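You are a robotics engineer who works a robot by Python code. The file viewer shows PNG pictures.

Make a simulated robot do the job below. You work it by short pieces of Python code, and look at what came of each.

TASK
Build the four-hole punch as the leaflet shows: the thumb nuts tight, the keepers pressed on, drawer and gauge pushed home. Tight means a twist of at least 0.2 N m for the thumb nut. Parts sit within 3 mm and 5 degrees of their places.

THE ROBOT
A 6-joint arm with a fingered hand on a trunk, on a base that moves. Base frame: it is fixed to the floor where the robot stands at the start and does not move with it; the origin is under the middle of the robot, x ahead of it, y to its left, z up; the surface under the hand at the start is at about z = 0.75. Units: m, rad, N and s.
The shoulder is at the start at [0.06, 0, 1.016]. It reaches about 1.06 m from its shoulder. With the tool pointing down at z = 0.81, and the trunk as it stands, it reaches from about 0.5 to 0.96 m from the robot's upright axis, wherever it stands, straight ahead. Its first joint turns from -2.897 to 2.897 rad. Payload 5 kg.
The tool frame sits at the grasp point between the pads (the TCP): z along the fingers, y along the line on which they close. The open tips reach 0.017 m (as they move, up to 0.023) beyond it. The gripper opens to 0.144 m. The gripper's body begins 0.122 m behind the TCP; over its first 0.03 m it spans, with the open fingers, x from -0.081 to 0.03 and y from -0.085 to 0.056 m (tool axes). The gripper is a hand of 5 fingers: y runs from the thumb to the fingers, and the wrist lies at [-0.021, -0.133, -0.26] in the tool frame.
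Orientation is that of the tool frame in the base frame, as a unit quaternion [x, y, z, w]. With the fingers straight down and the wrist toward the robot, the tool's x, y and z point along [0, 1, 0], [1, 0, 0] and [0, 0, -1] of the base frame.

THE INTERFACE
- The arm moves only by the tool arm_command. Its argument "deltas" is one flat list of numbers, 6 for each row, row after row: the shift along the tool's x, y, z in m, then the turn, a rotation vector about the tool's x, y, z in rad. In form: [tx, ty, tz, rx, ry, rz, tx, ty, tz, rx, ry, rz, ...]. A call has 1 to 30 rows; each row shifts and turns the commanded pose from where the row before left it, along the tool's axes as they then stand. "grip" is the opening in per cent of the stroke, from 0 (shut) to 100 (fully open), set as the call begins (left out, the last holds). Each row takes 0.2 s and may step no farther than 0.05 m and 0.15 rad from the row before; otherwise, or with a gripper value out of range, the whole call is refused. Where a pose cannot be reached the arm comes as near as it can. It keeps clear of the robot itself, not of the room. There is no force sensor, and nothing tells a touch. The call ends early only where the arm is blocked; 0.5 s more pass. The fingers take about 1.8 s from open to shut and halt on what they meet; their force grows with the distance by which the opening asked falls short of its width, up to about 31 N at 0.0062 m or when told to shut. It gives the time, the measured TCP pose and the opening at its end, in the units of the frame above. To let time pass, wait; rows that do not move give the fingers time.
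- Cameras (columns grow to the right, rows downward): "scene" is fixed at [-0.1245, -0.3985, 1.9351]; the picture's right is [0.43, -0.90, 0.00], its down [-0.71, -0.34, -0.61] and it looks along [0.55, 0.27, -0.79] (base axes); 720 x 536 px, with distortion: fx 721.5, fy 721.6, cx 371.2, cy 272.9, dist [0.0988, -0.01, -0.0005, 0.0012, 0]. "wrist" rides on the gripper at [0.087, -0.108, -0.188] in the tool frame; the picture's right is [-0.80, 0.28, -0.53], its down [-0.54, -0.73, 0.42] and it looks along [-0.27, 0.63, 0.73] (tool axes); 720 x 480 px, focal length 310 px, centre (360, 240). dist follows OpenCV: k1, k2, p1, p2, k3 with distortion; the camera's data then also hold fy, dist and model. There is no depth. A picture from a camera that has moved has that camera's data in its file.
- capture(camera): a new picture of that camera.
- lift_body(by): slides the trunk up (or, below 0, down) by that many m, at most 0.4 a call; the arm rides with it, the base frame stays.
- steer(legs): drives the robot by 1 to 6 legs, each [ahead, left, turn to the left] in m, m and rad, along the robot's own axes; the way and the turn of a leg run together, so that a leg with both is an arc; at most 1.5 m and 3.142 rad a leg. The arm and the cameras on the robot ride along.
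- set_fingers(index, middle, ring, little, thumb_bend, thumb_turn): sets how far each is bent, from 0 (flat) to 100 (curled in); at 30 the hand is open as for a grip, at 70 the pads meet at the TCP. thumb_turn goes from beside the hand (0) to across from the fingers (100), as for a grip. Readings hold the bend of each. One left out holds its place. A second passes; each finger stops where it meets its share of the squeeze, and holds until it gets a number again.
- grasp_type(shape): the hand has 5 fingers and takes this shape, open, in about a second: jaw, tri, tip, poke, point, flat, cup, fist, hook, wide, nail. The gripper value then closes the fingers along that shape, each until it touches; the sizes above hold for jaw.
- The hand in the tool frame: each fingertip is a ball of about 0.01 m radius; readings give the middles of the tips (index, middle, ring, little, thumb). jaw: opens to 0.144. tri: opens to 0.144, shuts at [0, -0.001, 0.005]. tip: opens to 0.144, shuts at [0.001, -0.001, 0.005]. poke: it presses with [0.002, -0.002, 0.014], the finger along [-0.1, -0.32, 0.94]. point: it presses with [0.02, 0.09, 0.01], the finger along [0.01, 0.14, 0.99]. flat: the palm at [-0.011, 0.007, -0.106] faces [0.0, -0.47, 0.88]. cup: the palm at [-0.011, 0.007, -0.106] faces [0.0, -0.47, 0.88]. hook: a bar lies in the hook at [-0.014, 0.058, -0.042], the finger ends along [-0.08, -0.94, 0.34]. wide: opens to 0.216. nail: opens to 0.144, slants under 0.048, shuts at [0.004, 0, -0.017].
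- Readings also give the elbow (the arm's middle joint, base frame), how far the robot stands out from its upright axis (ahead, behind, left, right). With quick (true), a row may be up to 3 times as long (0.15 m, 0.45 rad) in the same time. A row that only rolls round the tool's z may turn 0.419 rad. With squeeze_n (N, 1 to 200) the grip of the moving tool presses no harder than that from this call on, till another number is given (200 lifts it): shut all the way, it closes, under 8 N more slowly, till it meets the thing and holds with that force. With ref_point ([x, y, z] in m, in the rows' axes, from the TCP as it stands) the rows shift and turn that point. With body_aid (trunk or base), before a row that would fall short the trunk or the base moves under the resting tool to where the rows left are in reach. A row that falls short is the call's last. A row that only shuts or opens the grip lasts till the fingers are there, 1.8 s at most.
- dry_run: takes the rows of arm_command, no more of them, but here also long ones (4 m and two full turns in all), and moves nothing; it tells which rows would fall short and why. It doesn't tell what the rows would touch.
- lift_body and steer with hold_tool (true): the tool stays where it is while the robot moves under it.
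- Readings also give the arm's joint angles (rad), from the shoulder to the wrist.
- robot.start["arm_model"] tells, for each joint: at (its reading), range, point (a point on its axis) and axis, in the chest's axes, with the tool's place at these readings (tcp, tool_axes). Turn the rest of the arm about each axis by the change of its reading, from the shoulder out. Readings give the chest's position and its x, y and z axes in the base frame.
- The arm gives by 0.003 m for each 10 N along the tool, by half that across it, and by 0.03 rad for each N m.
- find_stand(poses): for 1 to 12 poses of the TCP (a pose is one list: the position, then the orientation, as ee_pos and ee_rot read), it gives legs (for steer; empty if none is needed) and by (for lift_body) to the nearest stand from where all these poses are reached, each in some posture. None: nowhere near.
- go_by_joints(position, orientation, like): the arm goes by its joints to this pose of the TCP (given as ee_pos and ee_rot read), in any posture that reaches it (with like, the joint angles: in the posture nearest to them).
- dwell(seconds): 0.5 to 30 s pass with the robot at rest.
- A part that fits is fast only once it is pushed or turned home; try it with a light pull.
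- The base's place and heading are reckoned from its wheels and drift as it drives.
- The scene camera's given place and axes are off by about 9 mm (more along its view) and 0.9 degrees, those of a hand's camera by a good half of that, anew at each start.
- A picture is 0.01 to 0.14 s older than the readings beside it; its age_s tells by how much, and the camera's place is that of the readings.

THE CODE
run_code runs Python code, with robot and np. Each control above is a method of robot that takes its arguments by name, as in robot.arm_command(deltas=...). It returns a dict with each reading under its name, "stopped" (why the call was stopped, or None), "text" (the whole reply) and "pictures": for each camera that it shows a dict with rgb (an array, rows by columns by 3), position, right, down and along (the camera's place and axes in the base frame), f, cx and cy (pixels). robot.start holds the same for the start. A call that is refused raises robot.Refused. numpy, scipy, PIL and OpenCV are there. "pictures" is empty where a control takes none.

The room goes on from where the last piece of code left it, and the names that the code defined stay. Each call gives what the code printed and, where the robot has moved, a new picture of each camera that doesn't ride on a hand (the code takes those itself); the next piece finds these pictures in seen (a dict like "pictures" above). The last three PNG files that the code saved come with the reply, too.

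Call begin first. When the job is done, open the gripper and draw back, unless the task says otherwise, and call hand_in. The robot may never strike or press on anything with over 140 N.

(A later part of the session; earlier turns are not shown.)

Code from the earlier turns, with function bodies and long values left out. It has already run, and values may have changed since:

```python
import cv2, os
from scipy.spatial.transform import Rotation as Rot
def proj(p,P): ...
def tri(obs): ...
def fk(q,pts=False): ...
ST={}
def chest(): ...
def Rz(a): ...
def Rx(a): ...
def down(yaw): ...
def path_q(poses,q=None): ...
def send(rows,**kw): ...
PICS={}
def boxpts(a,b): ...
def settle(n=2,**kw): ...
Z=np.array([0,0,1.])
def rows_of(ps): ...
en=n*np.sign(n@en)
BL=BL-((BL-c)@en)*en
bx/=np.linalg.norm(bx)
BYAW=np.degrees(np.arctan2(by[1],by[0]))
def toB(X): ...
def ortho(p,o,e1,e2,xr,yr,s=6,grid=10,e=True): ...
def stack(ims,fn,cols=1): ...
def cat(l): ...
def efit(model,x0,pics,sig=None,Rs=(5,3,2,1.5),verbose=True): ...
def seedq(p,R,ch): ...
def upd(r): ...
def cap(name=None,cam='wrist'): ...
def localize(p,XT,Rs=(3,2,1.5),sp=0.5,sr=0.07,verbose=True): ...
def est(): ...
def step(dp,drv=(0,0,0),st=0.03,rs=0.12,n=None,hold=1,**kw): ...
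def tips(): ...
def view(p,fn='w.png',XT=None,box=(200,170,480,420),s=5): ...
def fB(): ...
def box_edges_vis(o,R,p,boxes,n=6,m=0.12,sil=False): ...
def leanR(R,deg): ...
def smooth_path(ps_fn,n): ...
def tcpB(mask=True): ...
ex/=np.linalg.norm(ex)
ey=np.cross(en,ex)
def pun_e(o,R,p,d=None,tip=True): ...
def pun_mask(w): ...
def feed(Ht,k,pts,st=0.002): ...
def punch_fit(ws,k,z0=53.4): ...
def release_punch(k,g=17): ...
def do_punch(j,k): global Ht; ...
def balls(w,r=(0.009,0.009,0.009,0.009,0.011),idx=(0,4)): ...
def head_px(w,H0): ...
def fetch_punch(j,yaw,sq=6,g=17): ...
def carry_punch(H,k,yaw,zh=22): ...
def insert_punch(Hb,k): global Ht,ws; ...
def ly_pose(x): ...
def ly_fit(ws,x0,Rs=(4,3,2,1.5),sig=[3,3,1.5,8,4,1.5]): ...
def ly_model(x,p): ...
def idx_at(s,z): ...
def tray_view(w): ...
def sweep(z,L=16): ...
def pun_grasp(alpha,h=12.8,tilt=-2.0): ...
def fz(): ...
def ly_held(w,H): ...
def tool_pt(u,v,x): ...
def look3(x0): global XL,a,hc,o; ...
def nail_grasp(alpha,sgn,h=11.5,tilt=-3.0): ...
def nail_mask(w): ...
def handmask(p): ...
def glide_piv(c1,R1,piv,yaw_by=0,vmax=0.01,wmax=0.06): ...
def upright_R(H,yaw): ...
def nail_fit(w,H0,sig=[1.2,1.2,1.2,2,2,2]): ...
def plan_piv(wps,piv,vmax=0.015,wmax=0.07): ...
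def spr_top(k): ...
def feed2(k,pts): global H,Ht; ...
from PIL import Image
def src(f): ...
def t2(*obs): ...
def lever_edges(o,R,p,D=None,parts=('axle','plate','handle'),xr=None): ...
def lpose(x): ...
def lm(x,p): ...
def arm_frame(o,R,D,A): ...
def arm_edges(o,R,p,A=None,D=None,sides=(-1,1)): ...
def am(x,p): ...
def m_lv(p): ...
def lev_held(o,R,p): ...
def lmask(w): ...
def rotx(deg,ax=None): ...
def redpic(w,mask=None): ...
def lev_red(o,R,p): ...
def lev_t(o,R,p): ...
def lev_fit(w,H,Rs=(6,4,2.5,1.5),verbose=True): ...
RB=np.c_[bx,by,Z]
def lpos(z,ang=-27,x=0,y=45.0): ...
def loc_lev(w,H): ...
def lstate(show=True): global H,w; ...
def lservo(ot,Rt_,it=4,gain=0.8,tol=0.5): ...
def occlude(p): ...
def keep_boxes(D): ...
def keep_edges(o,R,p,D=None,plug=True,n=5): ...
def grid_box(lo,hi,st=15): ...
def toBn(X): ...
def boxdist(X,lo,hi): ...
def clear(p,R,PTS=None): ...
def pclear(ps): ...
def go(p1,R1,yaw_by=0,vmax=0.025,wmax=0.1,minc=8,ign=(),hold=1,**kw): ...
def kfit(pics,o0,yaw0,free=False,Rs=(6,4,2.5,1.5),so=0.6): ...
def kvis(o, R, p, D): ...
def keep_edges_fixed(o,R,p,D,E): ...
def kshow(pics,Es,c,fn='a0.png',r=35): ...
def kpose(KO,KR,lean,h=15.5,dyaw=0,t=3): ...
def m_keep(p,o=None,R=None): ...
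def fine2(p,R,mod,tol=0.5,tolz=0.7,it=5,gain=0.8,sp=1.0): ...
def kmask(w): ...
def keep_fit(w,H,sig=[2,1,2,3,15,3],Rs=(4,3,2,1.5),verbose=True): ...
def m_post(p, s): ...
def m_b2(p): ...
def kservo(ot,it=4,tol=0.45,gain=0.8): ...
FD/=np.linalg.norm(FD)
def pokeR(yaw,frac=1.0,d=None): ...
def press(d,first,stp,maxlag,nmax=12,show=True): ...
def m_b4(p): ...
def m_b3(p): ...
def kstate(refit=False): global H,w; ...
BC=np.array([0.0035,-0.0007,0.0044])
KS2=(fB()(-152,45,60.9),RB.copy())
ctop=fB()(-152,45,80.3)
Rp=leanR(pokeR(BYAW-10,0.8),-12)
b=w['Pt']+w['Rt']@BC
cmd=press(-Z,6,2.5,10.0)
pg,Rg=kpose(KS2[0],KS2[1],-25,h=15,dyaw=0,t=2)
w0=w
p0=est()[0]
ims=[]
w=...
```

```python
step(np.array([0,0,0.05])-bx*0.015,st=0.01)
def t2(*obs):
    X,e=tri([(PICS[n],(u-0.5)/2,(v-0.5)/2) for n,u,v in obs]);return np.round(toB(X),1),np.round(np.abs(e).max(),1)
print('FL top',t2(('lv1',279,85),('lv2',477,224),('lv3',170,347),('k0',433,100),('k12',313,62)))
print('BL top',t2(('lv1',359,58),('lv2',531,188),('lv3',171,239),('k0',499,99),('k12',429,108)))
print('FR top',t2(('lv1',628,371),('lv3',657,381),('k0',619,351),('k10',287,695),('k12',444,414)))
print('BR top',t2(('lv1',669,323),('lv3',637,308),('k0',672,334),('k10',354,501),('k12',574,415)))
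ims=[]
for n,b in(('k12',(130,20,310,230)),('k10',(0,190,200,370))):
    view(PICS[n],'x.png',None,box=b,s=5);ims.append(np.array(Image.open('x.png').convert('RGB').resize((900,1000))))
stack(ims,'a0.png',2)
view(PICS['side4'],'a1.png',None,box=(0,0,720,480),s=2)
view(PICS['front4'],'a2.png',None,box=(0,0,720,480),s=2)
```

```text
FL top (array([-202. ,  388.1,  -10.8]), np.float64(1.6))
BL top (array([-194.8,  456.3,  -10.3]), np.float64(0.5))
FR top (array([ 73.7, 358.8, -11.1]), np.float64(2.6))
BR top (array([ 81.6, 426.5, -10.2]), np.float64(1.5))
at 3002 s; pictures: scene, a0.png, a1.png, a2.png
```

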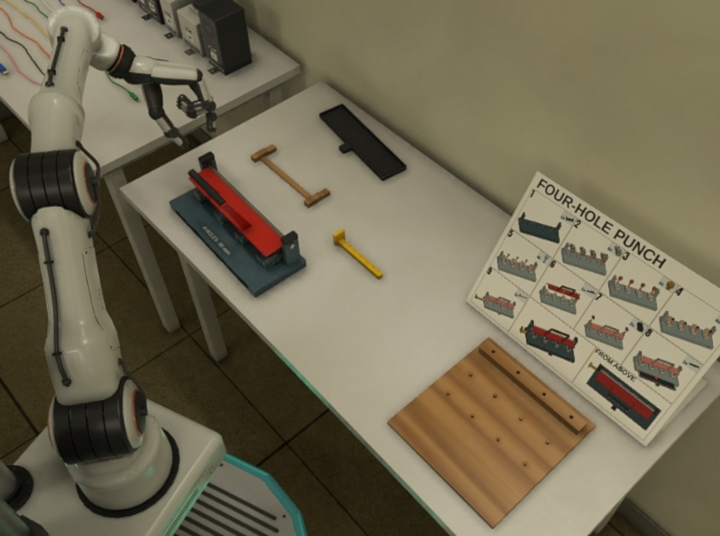

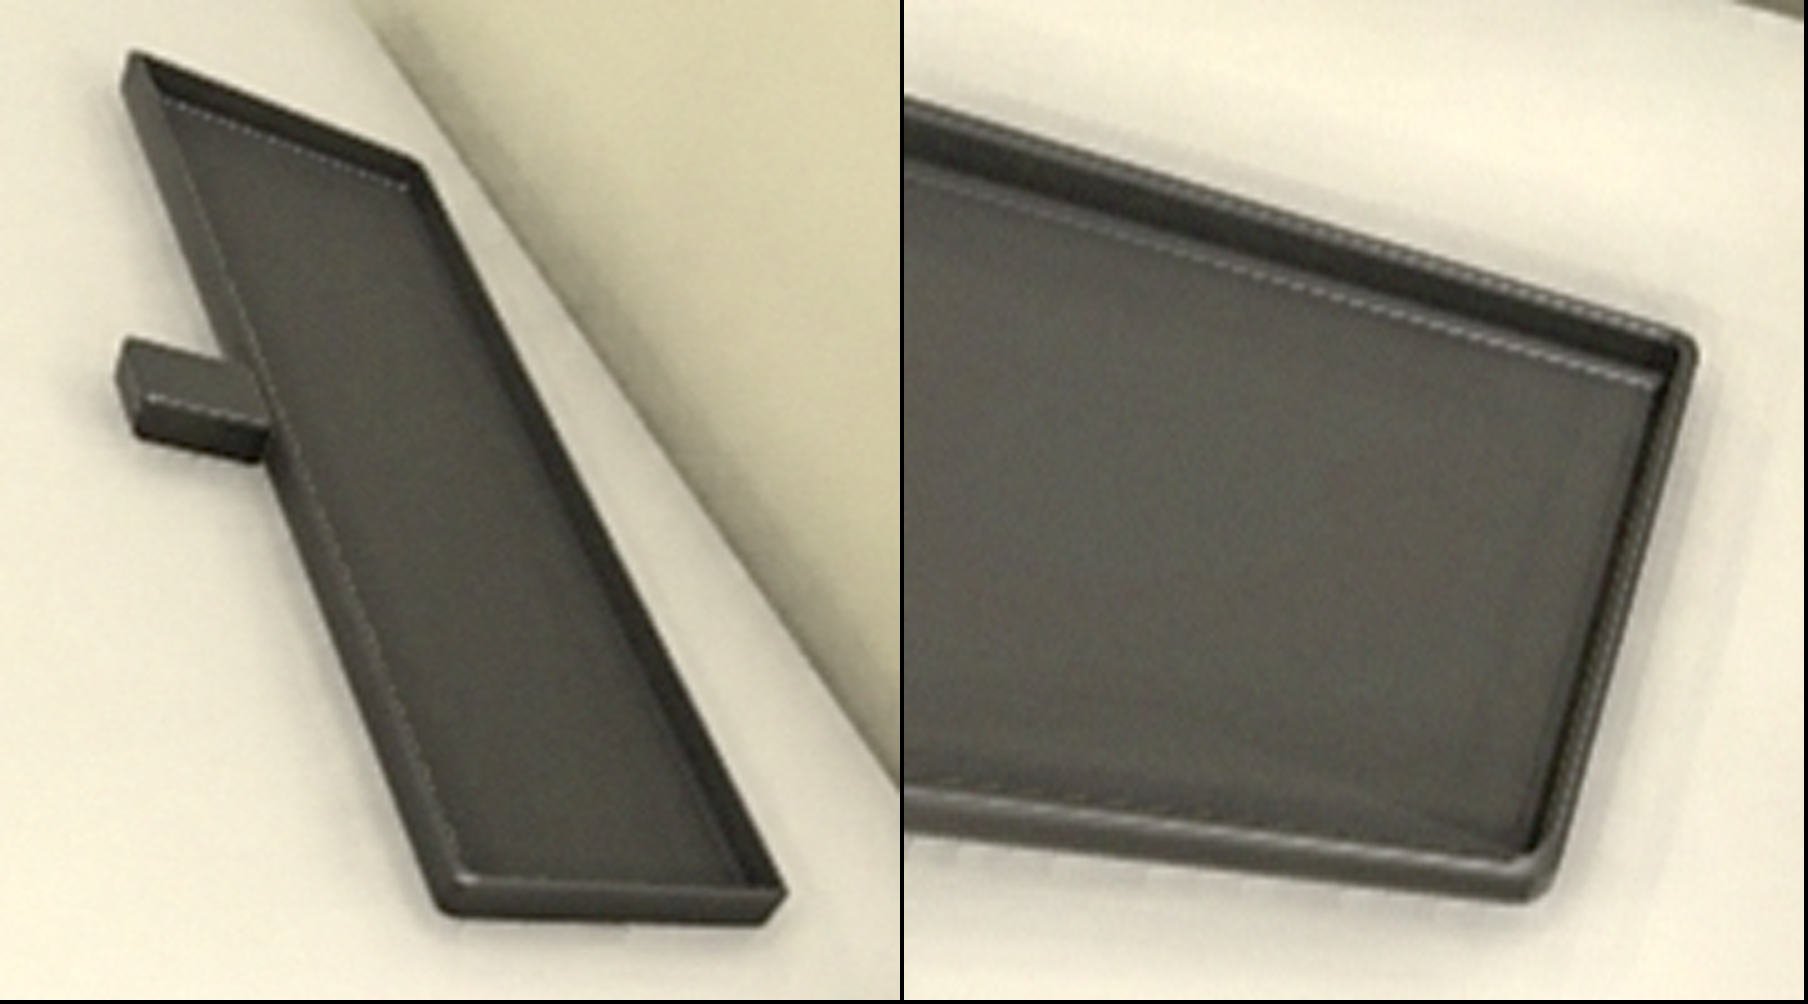

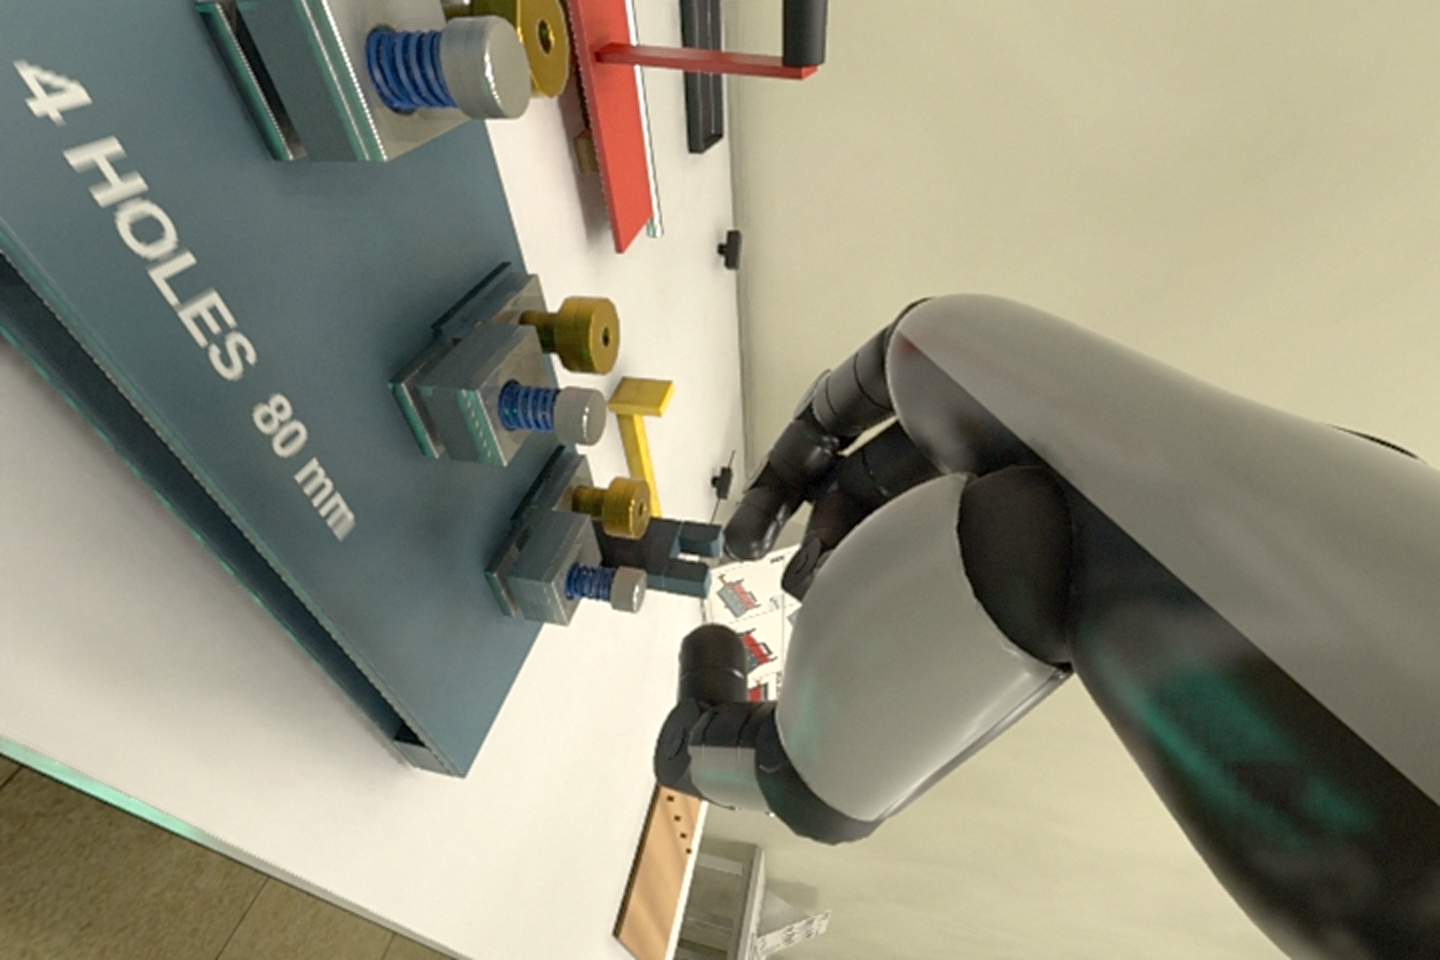

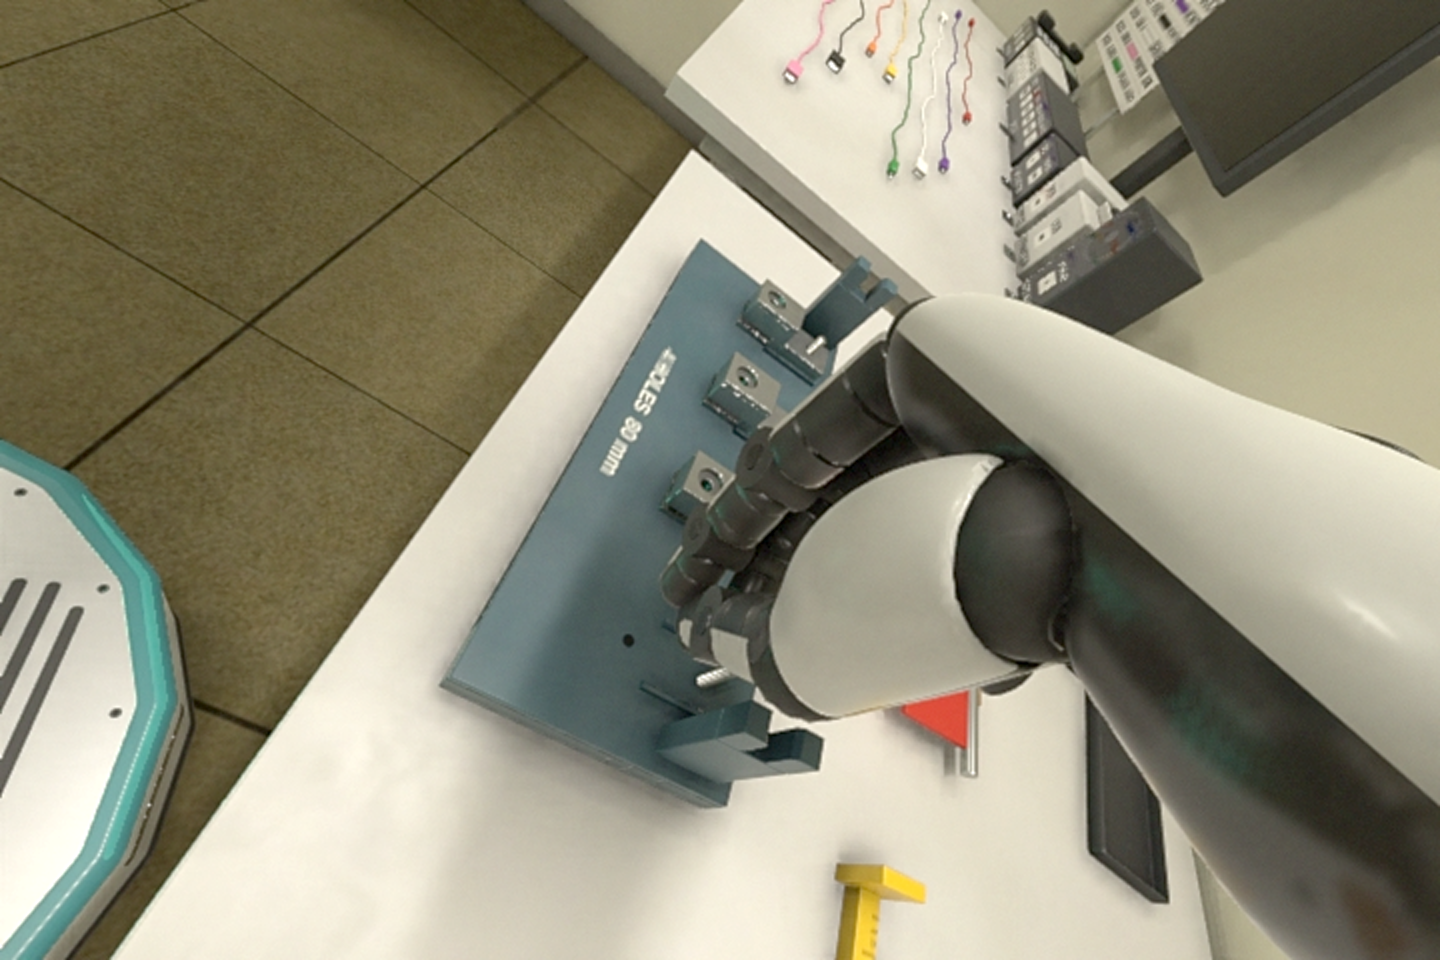

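```python
for n in PICS:
    p=PICS[n]
    if 'Pt' in p:
        c=toB(p['position'])
        if c[1]<-110 and abs(c[0])<450: print(n,np.round(c),p['st']['t'])
ims=[]
for n in('side4','lv6'):
    ims.append(ortho(PICS[n],fB()(0,-60,0),bx,Z,(60,175),(-32,8),s=12,grid=5))
stack(ims,'a0.png',1)
```

```text
b5 [-140. -125.  305.] 82.7
b6 [  36. -153.  297.] 85.2
side4 [ -60. -124.  122.] 2758.6
lv6 [ -89. -198.  355.] 2829.0
at 3002 s; pictures: a0.png
```

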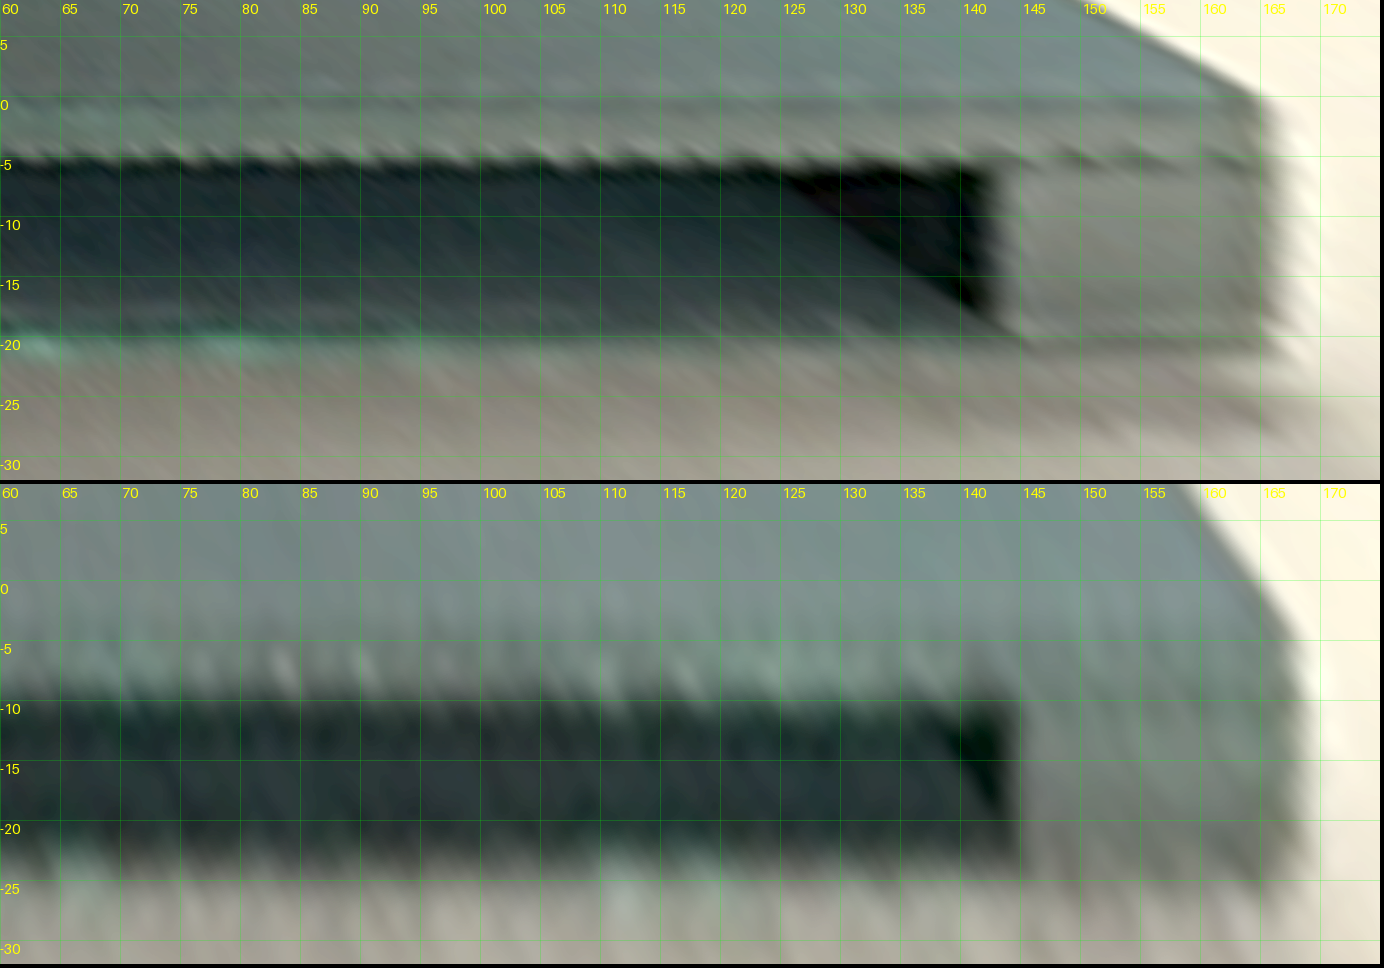

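```python
go(fB()(-150,200,170),leanR(down(BYAW),-15),minc=20)
DP=[]
for i,(pos,yaw,ln,t) in enumerate((((-20,345,45),-10,-25,5),((-10,350,45),25,0,10),((-70,330,40),-25,0,25))):
    go(fB()(*pos),leanR(down(BYAW+yaw),ln)@Rx(-t),minc=20);w=cap('dr%d'%i);DP.append(w)
for i in range(3): view(DP[i],'a%d.png'%i,None,box=(60,100,500,440),s=3)
```

```text
go n 11 e 0.0000 dq 0.11 q5 1.67 {'wall': 242, 'leaf': 561, 'stand': 586, 'handle': 69, 'table': 139}
go n 15 e 0.0136 dq 0.08 q5 1.60 {'wall': 94, 'leaf': 422, 'stand': 434, 'handle': 143, 'table': 47}
Traceback (most recent call last):
  File "code259", line 4, in <module>
    go(fB()(*pos),leanR(down(BYAW+yaw),ln)@Rx(-t),minc=20);w=cap('dr%d'%i);DP.append(w)
    ~~^^^^^^^^^^^^^^^^^^^^^^^^^^^^^^^^^^^^^^^^^^^^^^^^^^^^
  File "code228", line 20, in go
    assert e<1e-3 and dq<0.4 and all(v>=minc for k,v in c.items() if k not in ign)
           ^^^^^^^^^^^^^^^^^^^^^^^^^^^^^^^^^^^^^^^^^^^^^^^^^^^^^^^^^^^^^^^^^^^^^^^
AssertionError
at 3005 s; pictures: scene
```

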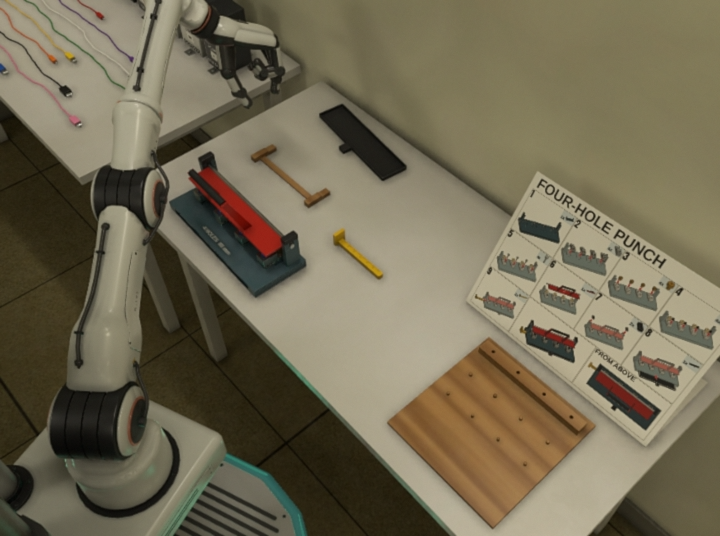

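```python
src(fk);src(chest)
for t in(0,4,10,20,30):
    for nm,c in(('pick',fB()(-64,362,-5)),('up',fB()(-64,362,30)),('ins',fB()(0,-145,-3)),('home',fB()(0,-85,-3))):
        q,e=seedq(c,down(BYAW-(6 if nm in('pick','up') else 0))@Rx(-t),chest());print(t,nm,np.round(q,2),round(e,4))
print(robot.start['arm_model'])
```

```text
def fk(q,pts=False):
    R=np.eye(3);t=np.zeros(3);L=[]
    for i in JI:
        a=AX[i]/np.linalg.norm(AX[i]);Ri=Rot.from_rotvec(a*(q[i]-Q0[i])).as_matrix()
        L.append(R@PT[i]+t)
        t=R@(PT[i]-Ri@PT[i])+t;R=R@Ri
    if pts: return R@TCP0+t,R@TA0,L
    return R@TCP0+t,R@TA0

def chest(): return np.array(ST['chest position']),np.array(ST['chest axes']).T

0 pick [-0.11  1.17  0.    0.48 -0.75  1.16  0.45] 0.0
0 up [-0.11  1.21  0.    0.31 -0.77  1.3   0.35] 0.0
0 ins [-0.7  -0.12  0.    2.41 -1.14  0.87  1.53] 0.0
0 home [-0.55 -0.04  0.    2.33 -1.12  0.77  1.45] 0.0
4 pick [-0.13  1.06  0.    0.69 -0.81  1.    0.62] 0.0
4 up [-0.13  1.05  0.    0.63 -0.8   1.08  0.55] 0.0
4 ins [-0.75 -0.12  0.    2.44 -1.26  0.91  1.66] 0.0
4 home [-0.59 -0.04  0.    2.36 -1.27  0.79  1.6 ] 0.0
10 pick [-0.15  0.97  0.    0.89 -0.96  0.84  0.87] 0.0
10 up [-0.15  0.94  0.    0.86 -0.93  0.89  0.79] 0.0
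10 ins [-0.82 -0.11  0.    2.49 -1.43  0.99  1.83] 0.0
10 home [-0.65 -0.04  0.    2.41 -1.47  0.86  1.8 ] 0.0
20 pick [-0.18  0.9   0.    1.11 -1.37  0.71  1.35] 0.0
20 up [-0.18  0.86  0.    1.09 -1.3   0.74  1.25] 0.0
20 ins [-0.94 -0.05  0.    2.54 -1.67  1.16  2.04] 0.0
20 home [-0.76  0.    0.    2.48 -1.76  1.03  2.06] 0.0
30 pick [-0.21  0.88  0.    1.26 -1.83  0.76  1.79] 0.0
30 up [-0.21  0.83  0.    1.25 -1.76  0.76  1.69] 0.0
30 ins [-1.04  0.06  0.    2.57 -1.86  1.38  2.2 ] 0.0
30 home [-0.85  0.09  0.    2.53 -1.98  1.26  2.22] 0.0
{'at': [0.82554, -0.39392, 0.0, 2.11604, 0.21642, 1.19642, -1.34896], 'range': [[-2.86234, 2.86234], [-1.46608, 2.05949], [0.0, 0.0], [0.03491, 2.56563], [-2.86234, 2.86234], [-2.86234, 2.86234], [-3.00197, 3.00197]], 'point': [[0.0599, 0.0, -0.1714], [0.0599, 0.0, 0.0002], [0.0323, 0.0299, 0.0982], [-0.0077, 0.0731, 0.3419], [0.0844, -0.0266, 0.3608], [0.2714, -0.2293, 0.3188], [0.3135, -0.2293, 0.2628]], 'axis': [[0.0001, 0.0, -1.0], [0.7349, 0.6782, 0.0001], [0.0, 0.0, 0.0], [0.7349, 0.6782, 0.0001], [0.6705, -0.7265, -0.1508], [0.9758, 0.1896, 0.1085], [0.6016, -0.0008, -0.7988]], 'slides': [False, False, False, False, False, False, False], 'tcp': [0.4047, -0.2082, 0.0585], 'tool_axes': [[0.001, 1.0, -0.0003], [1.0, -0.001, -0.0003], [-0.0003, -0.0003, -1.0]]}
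at 3005 s; pictures: none, as the robot has not moved
```

```python
def armclear(q):
    c,C=chest();_,_,L=fk(q,True);L=[c+C@l for l in L]
    X=np.vstack([np.linspace(L[1],L[2],12),np.linspace(L[2],L[4],12),np.linspace(L[4],L[5],3)]);XB=toBn(X)
    XL=(X-BL)@np.c_[ex,ey,en]*1e3
    return min(boxdist(XB,[-63,-42,57],[63,16,159]),boxdist(XB,[-165,-60,-23],[165,70,82]),boxdist(XL,[0,0,-10],[425,310,0]),boxdist(XB,[-320,-105,-60],[900,500,-22]))-60
def go(p1,R1,yaw_by=0,vmax=0.025,wmax=0.1,minc=8,ign=(),hold=1,dry=False,**kw):
    p0,R0=est();p1=np.array(p1,float)
    rv=Rot.from_matrix((Rz(yaw_by)@R0).T@R1).as_rotvec()
    n=int(np.ceil(1.57*max(np.linalg.norm(p1-p0)/vmax,(abs(np.radians(yaw_by))+np.linalg.norm(rv))/wmax,1)))
    ps=smooth_path(lambda t:(p0+(p1-p0)*t,Rz(yaw_by*t)@R0@Rot.from_rotvec(rv*t).as_matrix()),n)
    out=path_q(ps[1:]);qs=np.array([ST['joint angles']]+[o[0] for o in out]);e=max(o[1] for o in out);dq=np.abs(np.diff(qs,axis=0)).max()
    c=pclear(ps);c['arm']=round(float(min(armclear(q) for q in qs)));print('go n',n,'e %.4f dq %.2f q5 %.2f'%(e,dq,np.abs(qs[:,5]).min()),c)
    if dry: return
    assert e<1e-3 and dq<0.4 and all(v>=minc for k,v in c.items() if k not in ign)
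    r=send(rows_of(ps)+[np.zeros(6)]*hold,**kw)
    if ST['stopped']: print('STOPPED',ST['stopped'])
    return r
DP=[]
for i,(pos,yaw,ln,t) in enumerate((((-30,345,45),-6,-12,14),((-10,350,45),30,0,10),((-70,320,40),-30,8,20))):
    go(fB()(*pos),leanR(down(BYAW+yaw),ln)@Rx(-t),minc=20);w=cap('dr%d'%i);DP.append(w)
for i in range(3): view(DP[i],'a%d.png'%i,None,box=(60,100,500,440),s=3)
```

```text
go n 15 e 0.0000 dq 0.08 q5 0.99 {'wall': 105, 'leaf': 421, 'stand': 434, 'handle': 104, 'table': 43, 'arm': 74}
go n 11 e 0.0000 dq 0.27 q5 0.47 {'wall': 71, 'leaf': 336, 'stand': 353, 'handle': 111, 'table': 43, 'arm': 76}
go n 17 e 0.0000 dq 0.34 q5 0.37 {'wall': 71, 'leaf': 336, 'stand': 352, 'handle': 53, 'table': 36, 'arm': 43}
at 3016 s; pictures: scene, a0.png, a1.png, a2.png
```

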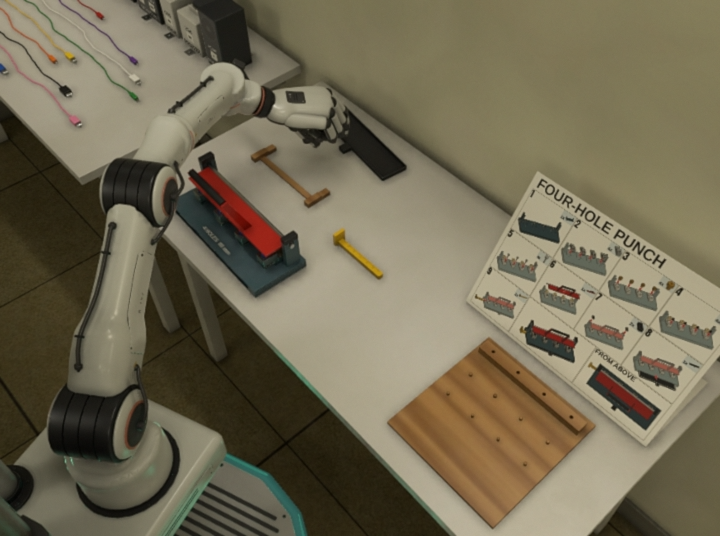

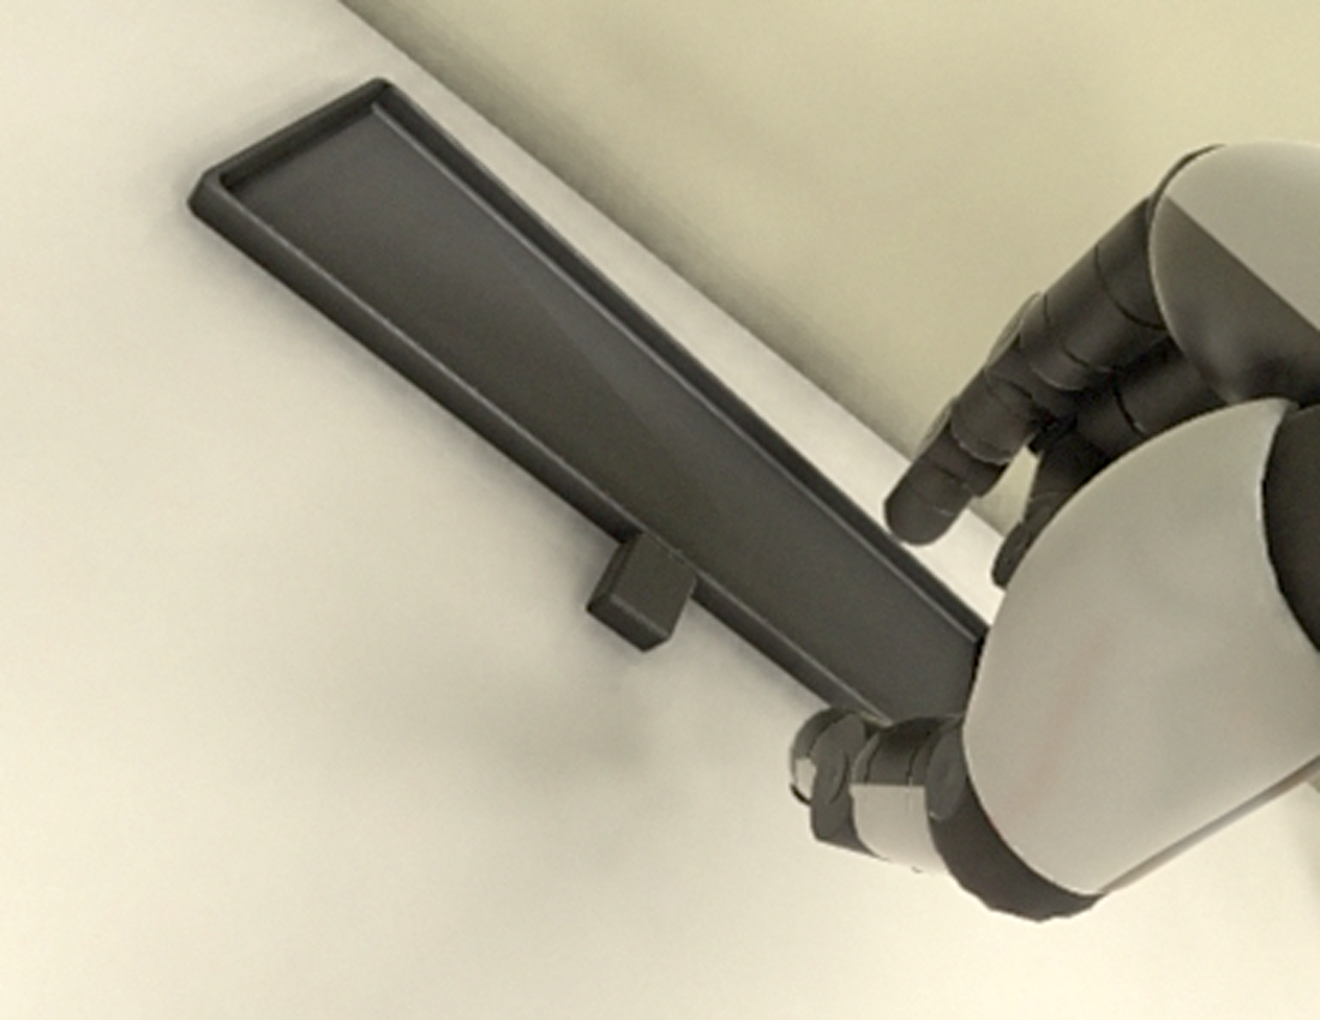

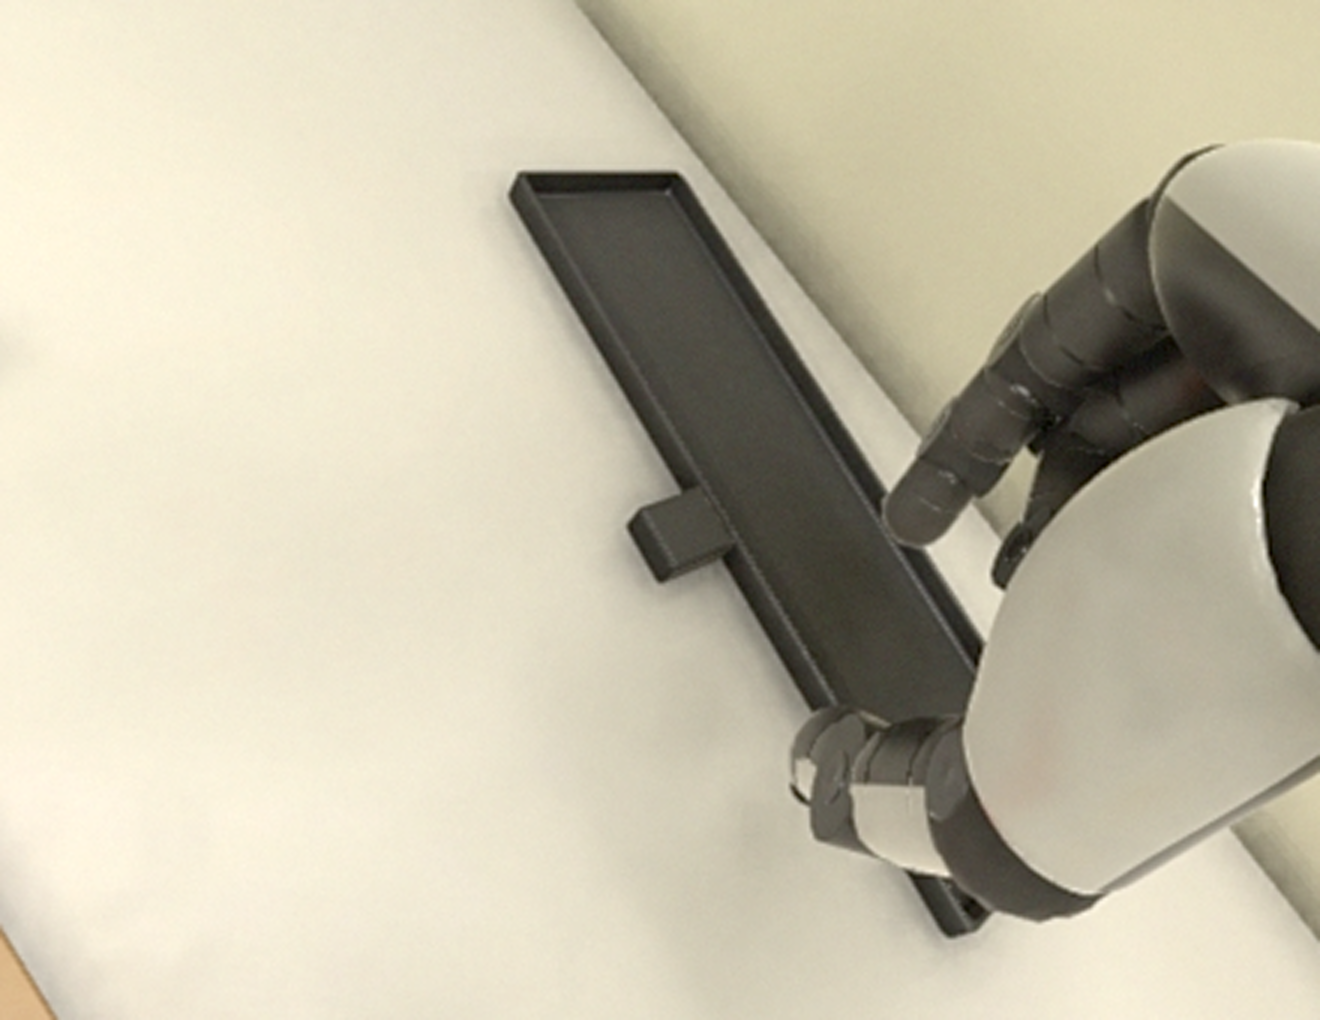

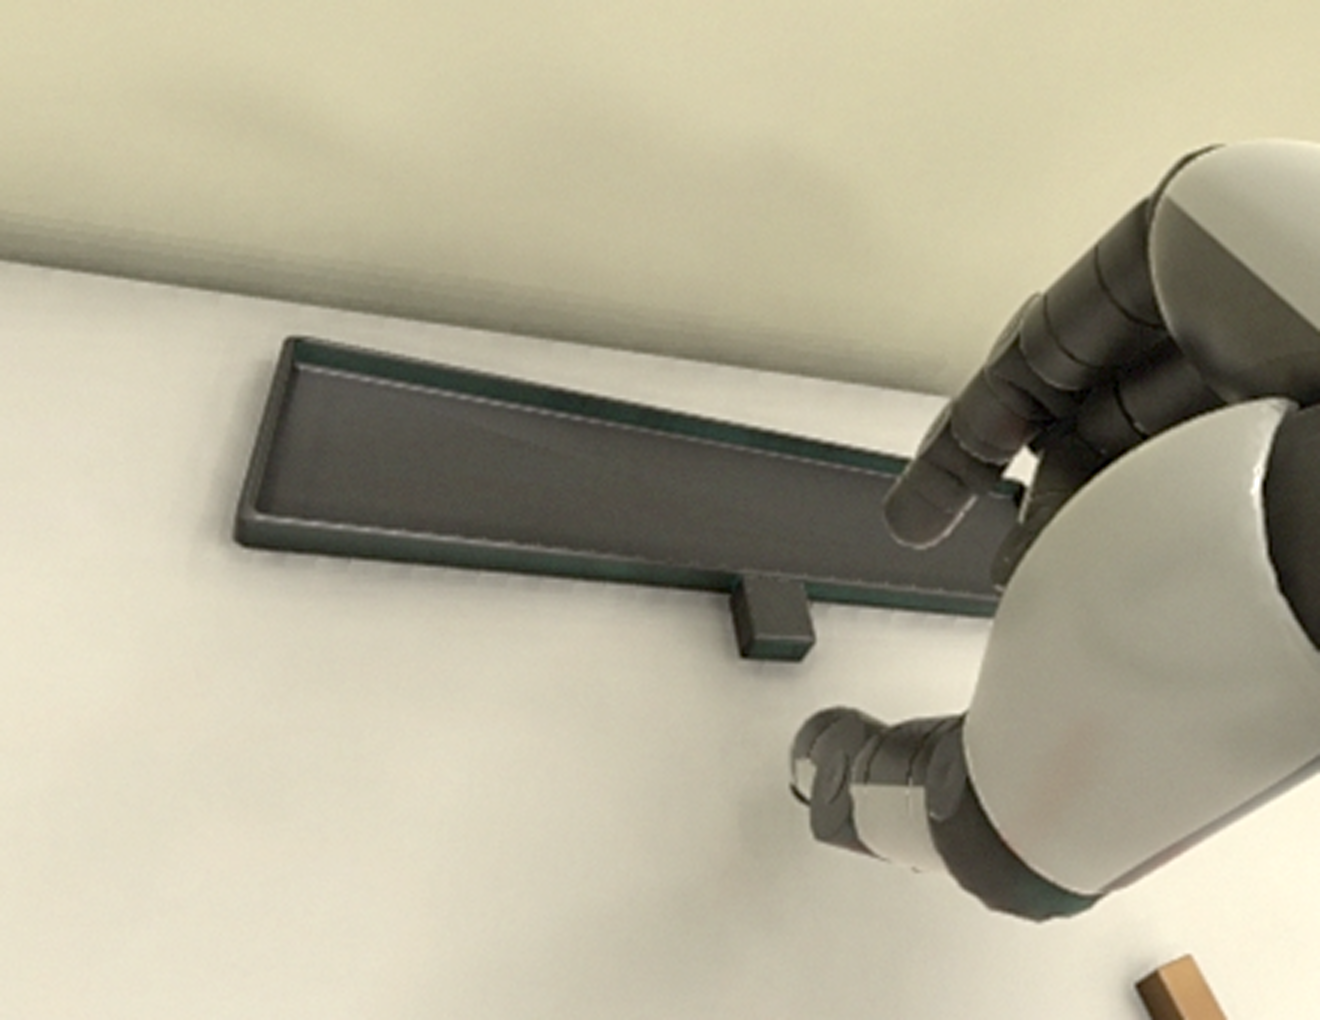

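```python
def sil_pts(o,R,p,bs,sp=8.0,nmax=24):
    out=[];hs=[cv2.convexHull(proj(p,o+boxpts(*b)*1e-3@R.T).astype(np.float32)) for b in bs]
    for k,b in enumerate(bs):
        lo,hi=np.array(b[0],float),np.array(b[1],float)
        for a_,b_ in box_edges_vis(o,R,p,[(lo,hi,[])],sil=True):
            ln=np.linalg.norm(a_-b_);n=int(np.clip(ln/sp*1.5,3,nmax));m=min(0.25,3.0/ln)
            for t in np.linspace(m,1-m,n):
                X=a_+(b_-a_)*t;u=tuple(map(float,proj(p,o+R@X*1e-3)[0]))
                if any(cv2.pointPolygonTest(h,u,True)>-1.5 for j,h in enumerate(hs) if j!=k): continue
                out.append((k,(X-lo)/(hi-lo),(b_-a_)/ln))
    return (np.array([e[0] for e in out]),np.array([e[1] for e in out]),np.array([e[2] for e in out]))
def sil_edges(o,R,bs,E):
    bs=np.array(bs,float);X=bs[E[0],0]+E[1]*(bs[E[0],1]-bs[E[0],0]);return o+X@R.T*1e-3,E[2]@R.T
def gfit(pics,o0,R0,boxf,D0,sigD,sigp=[8,8,0.5,0.01,0.01,8],Rs=(5,3,2,1.5),so=0.8,sp=8.0):
    n=len(pics);kk=list(D0);m=len(kk);ids=[id(q) for q in pics]
    def un(x,p=None):
        o=o0+x[:3]*1e-3
        if p is not None: i=ids.index(id(p));o=o+x[6+m+3*i:9+m+3*i]*1e-3
        return o,R0@Rot.from_rotvec(np.radians(x[3:6])).as_matrix(),{k:D0[k]+v for k,v in zip(kk,x[6:6+m])}
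    def md(x,p):
        o,R,D=un(x,p);return sil_edges(o,R,boxf(D),E[id(p)])
    x=np.zeros(6+m+3*n)
    for Rr in(Rs[:2],Rs[2:]):
        E={}
        for p in pics:
            o,R,D=un(x,p);E[id(p)]=sil_pts(o,R,p,boxf(D),sp)
        x=efit(md,x,pics,sig=list(sigp)+list(sigD)+[so]*(3*n),Rs=Rr,verbose=False)
    o,R,D=un(x);print('o',np.round(toB(o),1),'rot',np.round(np.degrees(Rot.from_matrix(RB.T@R).as_rotvec()),2),{k:round(float(v),1) for k,v in D.items()},np.round(x[6+m:],1))
    return o,R,{k:float(v) for k,v in D.items()},[md(x,p) for p in pics]
DD=dict(hx=139.,dy=70.,hz=12.,tx=9.,ty=22.,t0=0.5,t1=12.)
def dbox(D): return [([-D['hx'],0,0],[D['hx'],D['dy'],D['hz']]),([-D['tx'],-D['ty'],D['t0']],[D['tx'],0,D['t1']])]
pics=DP+[PICS[n] for n in('lv1','lv3','k0','k10','k12')]
DO,DR,DD,Es=gfit(pics,fB()(-64,372.5,-22.7),RB@Rz(-6.1),dbox,DD,[3,3,2,2,3,2,2])
ims=[]
for i in range(3):
    u,v=proj(pics[i],DO)[0];view(pics[i],'x.png',Es[i],box=(int(u-45),int(v-45),int(u+45),int(v+45)),s=7);ims.append(np.array(Image.open('x.png').convert('RGB')))
stack(ims,'a0.png',3);view(pics[0],'a1.png',Es[0],box=(100,100,420,380),s=4)
```

```text
o [-63.8 372.  -21.7] rot [-0.    0.01 -5.93] {'hx': 139.1, 'dy': 69.6, 'hz': 11.9, 'tx': 10.3, 'ty': 24.6, 't0': 0.7, 't1': 11.6} [-0.9  1.5  0.2 -0.2 -1.1 -1.3 -1.   0.2  0.7  0.8 -0.3  0.8  1.5  0.2  0.1  2.1 -0.6 -0.9 -1.8 -0.3  3.4 -0.5  0.3 -0.3]
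at 3016 s; pictures: x.png, a0.png, a1.png
```

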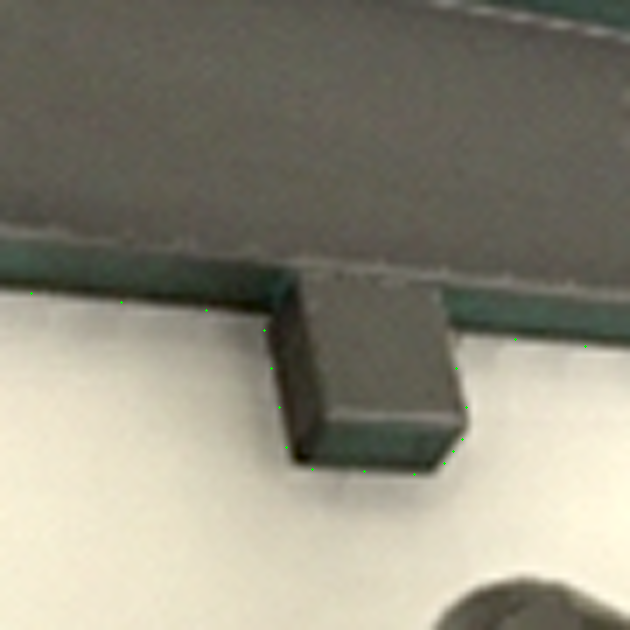

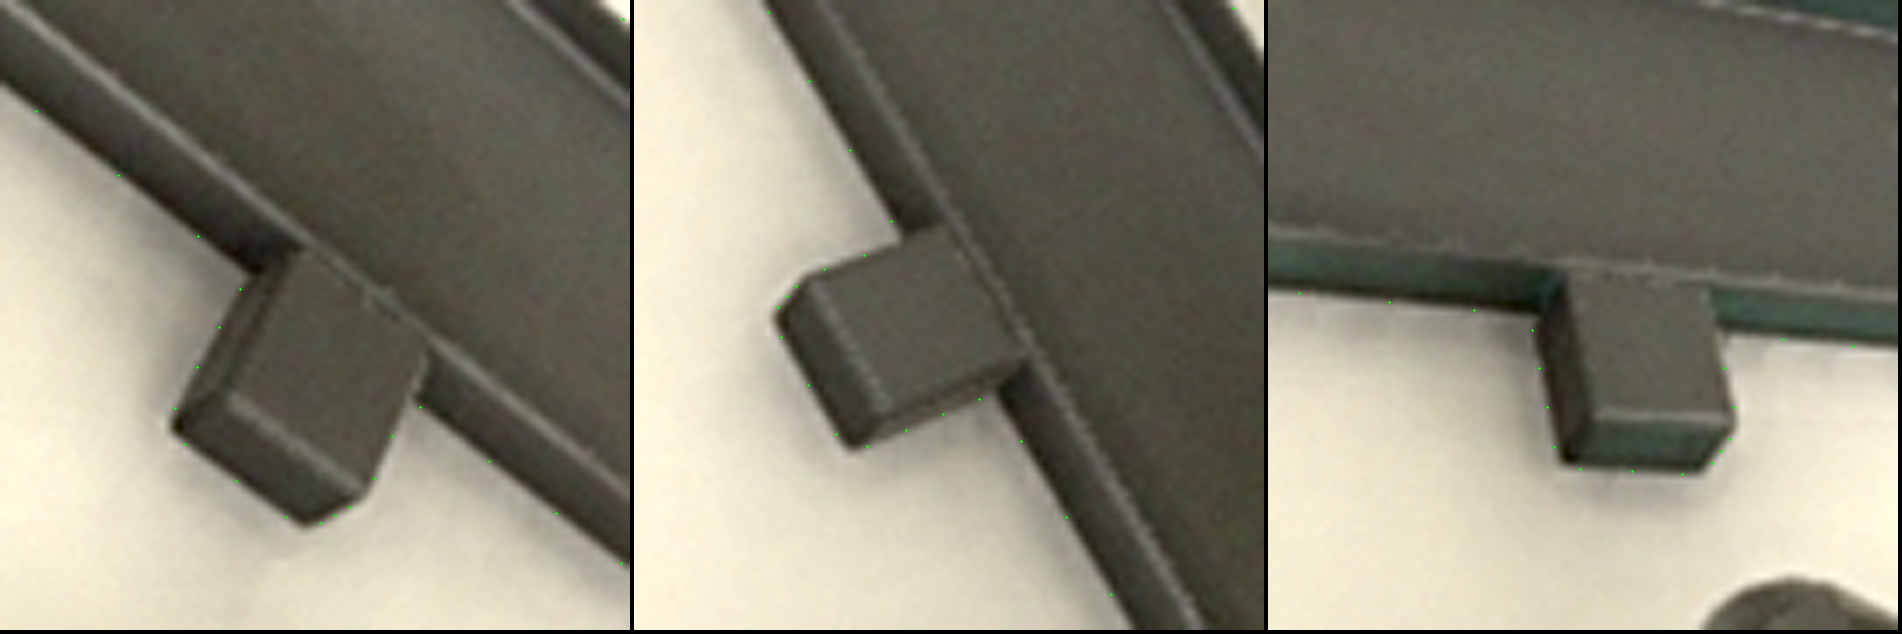

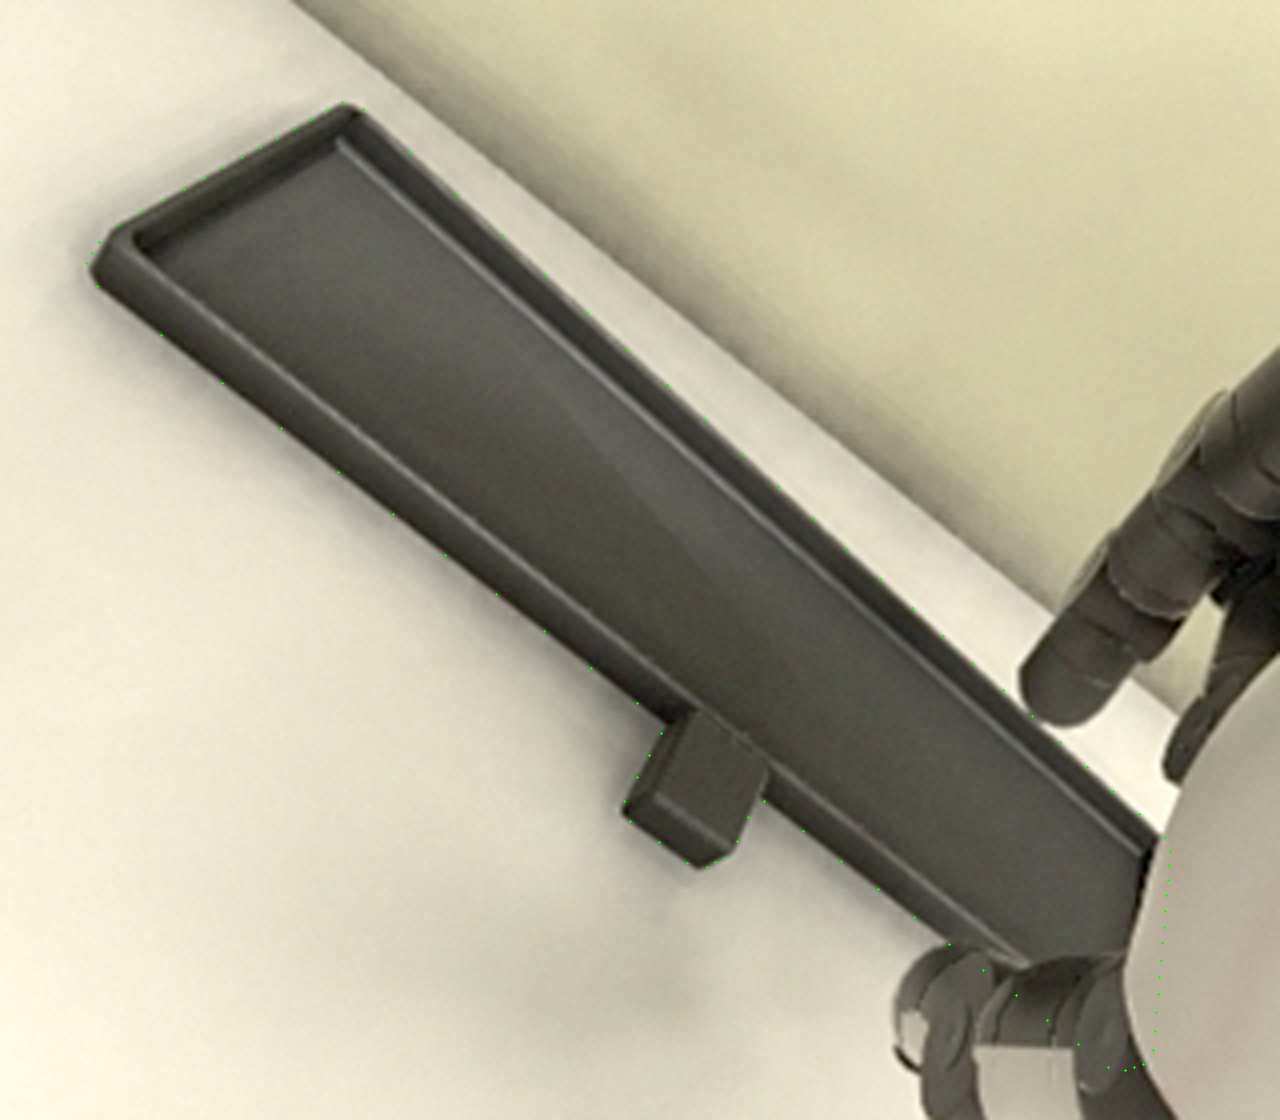

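```python
DYAW=np.degrees(np.arctan2(DR[1,1],DR[0,1]));print(DYAW-BYAW)
upd(robot.grasp_type(shape='tri'));settle(5,grip=27);print(tips())
PT_=np.array([0.0002,-0.0005,0.0052])
Rg=down(DYAW)@Rx(-2);cg=DO+DR@np.array([0,-0.0116,0.0133]);pg=cg-Rg@PT_
go(pg+[0,0,0.03],Rg,minc=15)
def m_dr(p,o=None,R=None):
    o=DO if o is None else o;R=DR if R is None else R
    return sil_edges(o,R,dbox(DD),sil_pts(o,R,p,dbox(DD)))
w=cap('cur');print(localize(w,m_dr(w),sp=1.2,Rs=(5,3,2,1.5)))
step(pg+[0,0,0.012]-w['Pt'],Rot.from_matrix(Rg@w['Rt'].T).as_rotvec(),st=0.008)
w=fine2(pg+[0,0,0.010],Rg,m_dr,it=3)
view(w,'a0.png',cat([m_dr(w),balls(w,idx=(0,1,4))]),box=(120,120,520,440),s=3.5)
```

```text
-5.925201646453477
[[12.5, 28.6, 5.9], [-13.2, 30.5, 4.8], [0.2, -30.8, 3.7]]
go n 9 e 0.0000 dq 0.19 q5 1.04 {'wall': 81, 'leaf': 428, 'stand': 443, 'handle': 68, 'table': 34, 'arm': 43}
[ 0.58 -0.42 -0.84  0.    0.03  0.01] sd [0.21 0.13 0.31 0.07 0.07 0.06] n 44 med 0.11
[ 0.5822 -0.4208 -0.845   0.0022  0.0291  0.006 ]
fine2 3 err B [ 0.33 -0.46 -0.31] [0.09 0.08 0.36] vis-est [ 0.5  0.1 -0.8]
at 3025 s; pictures: scene, a0.png
```

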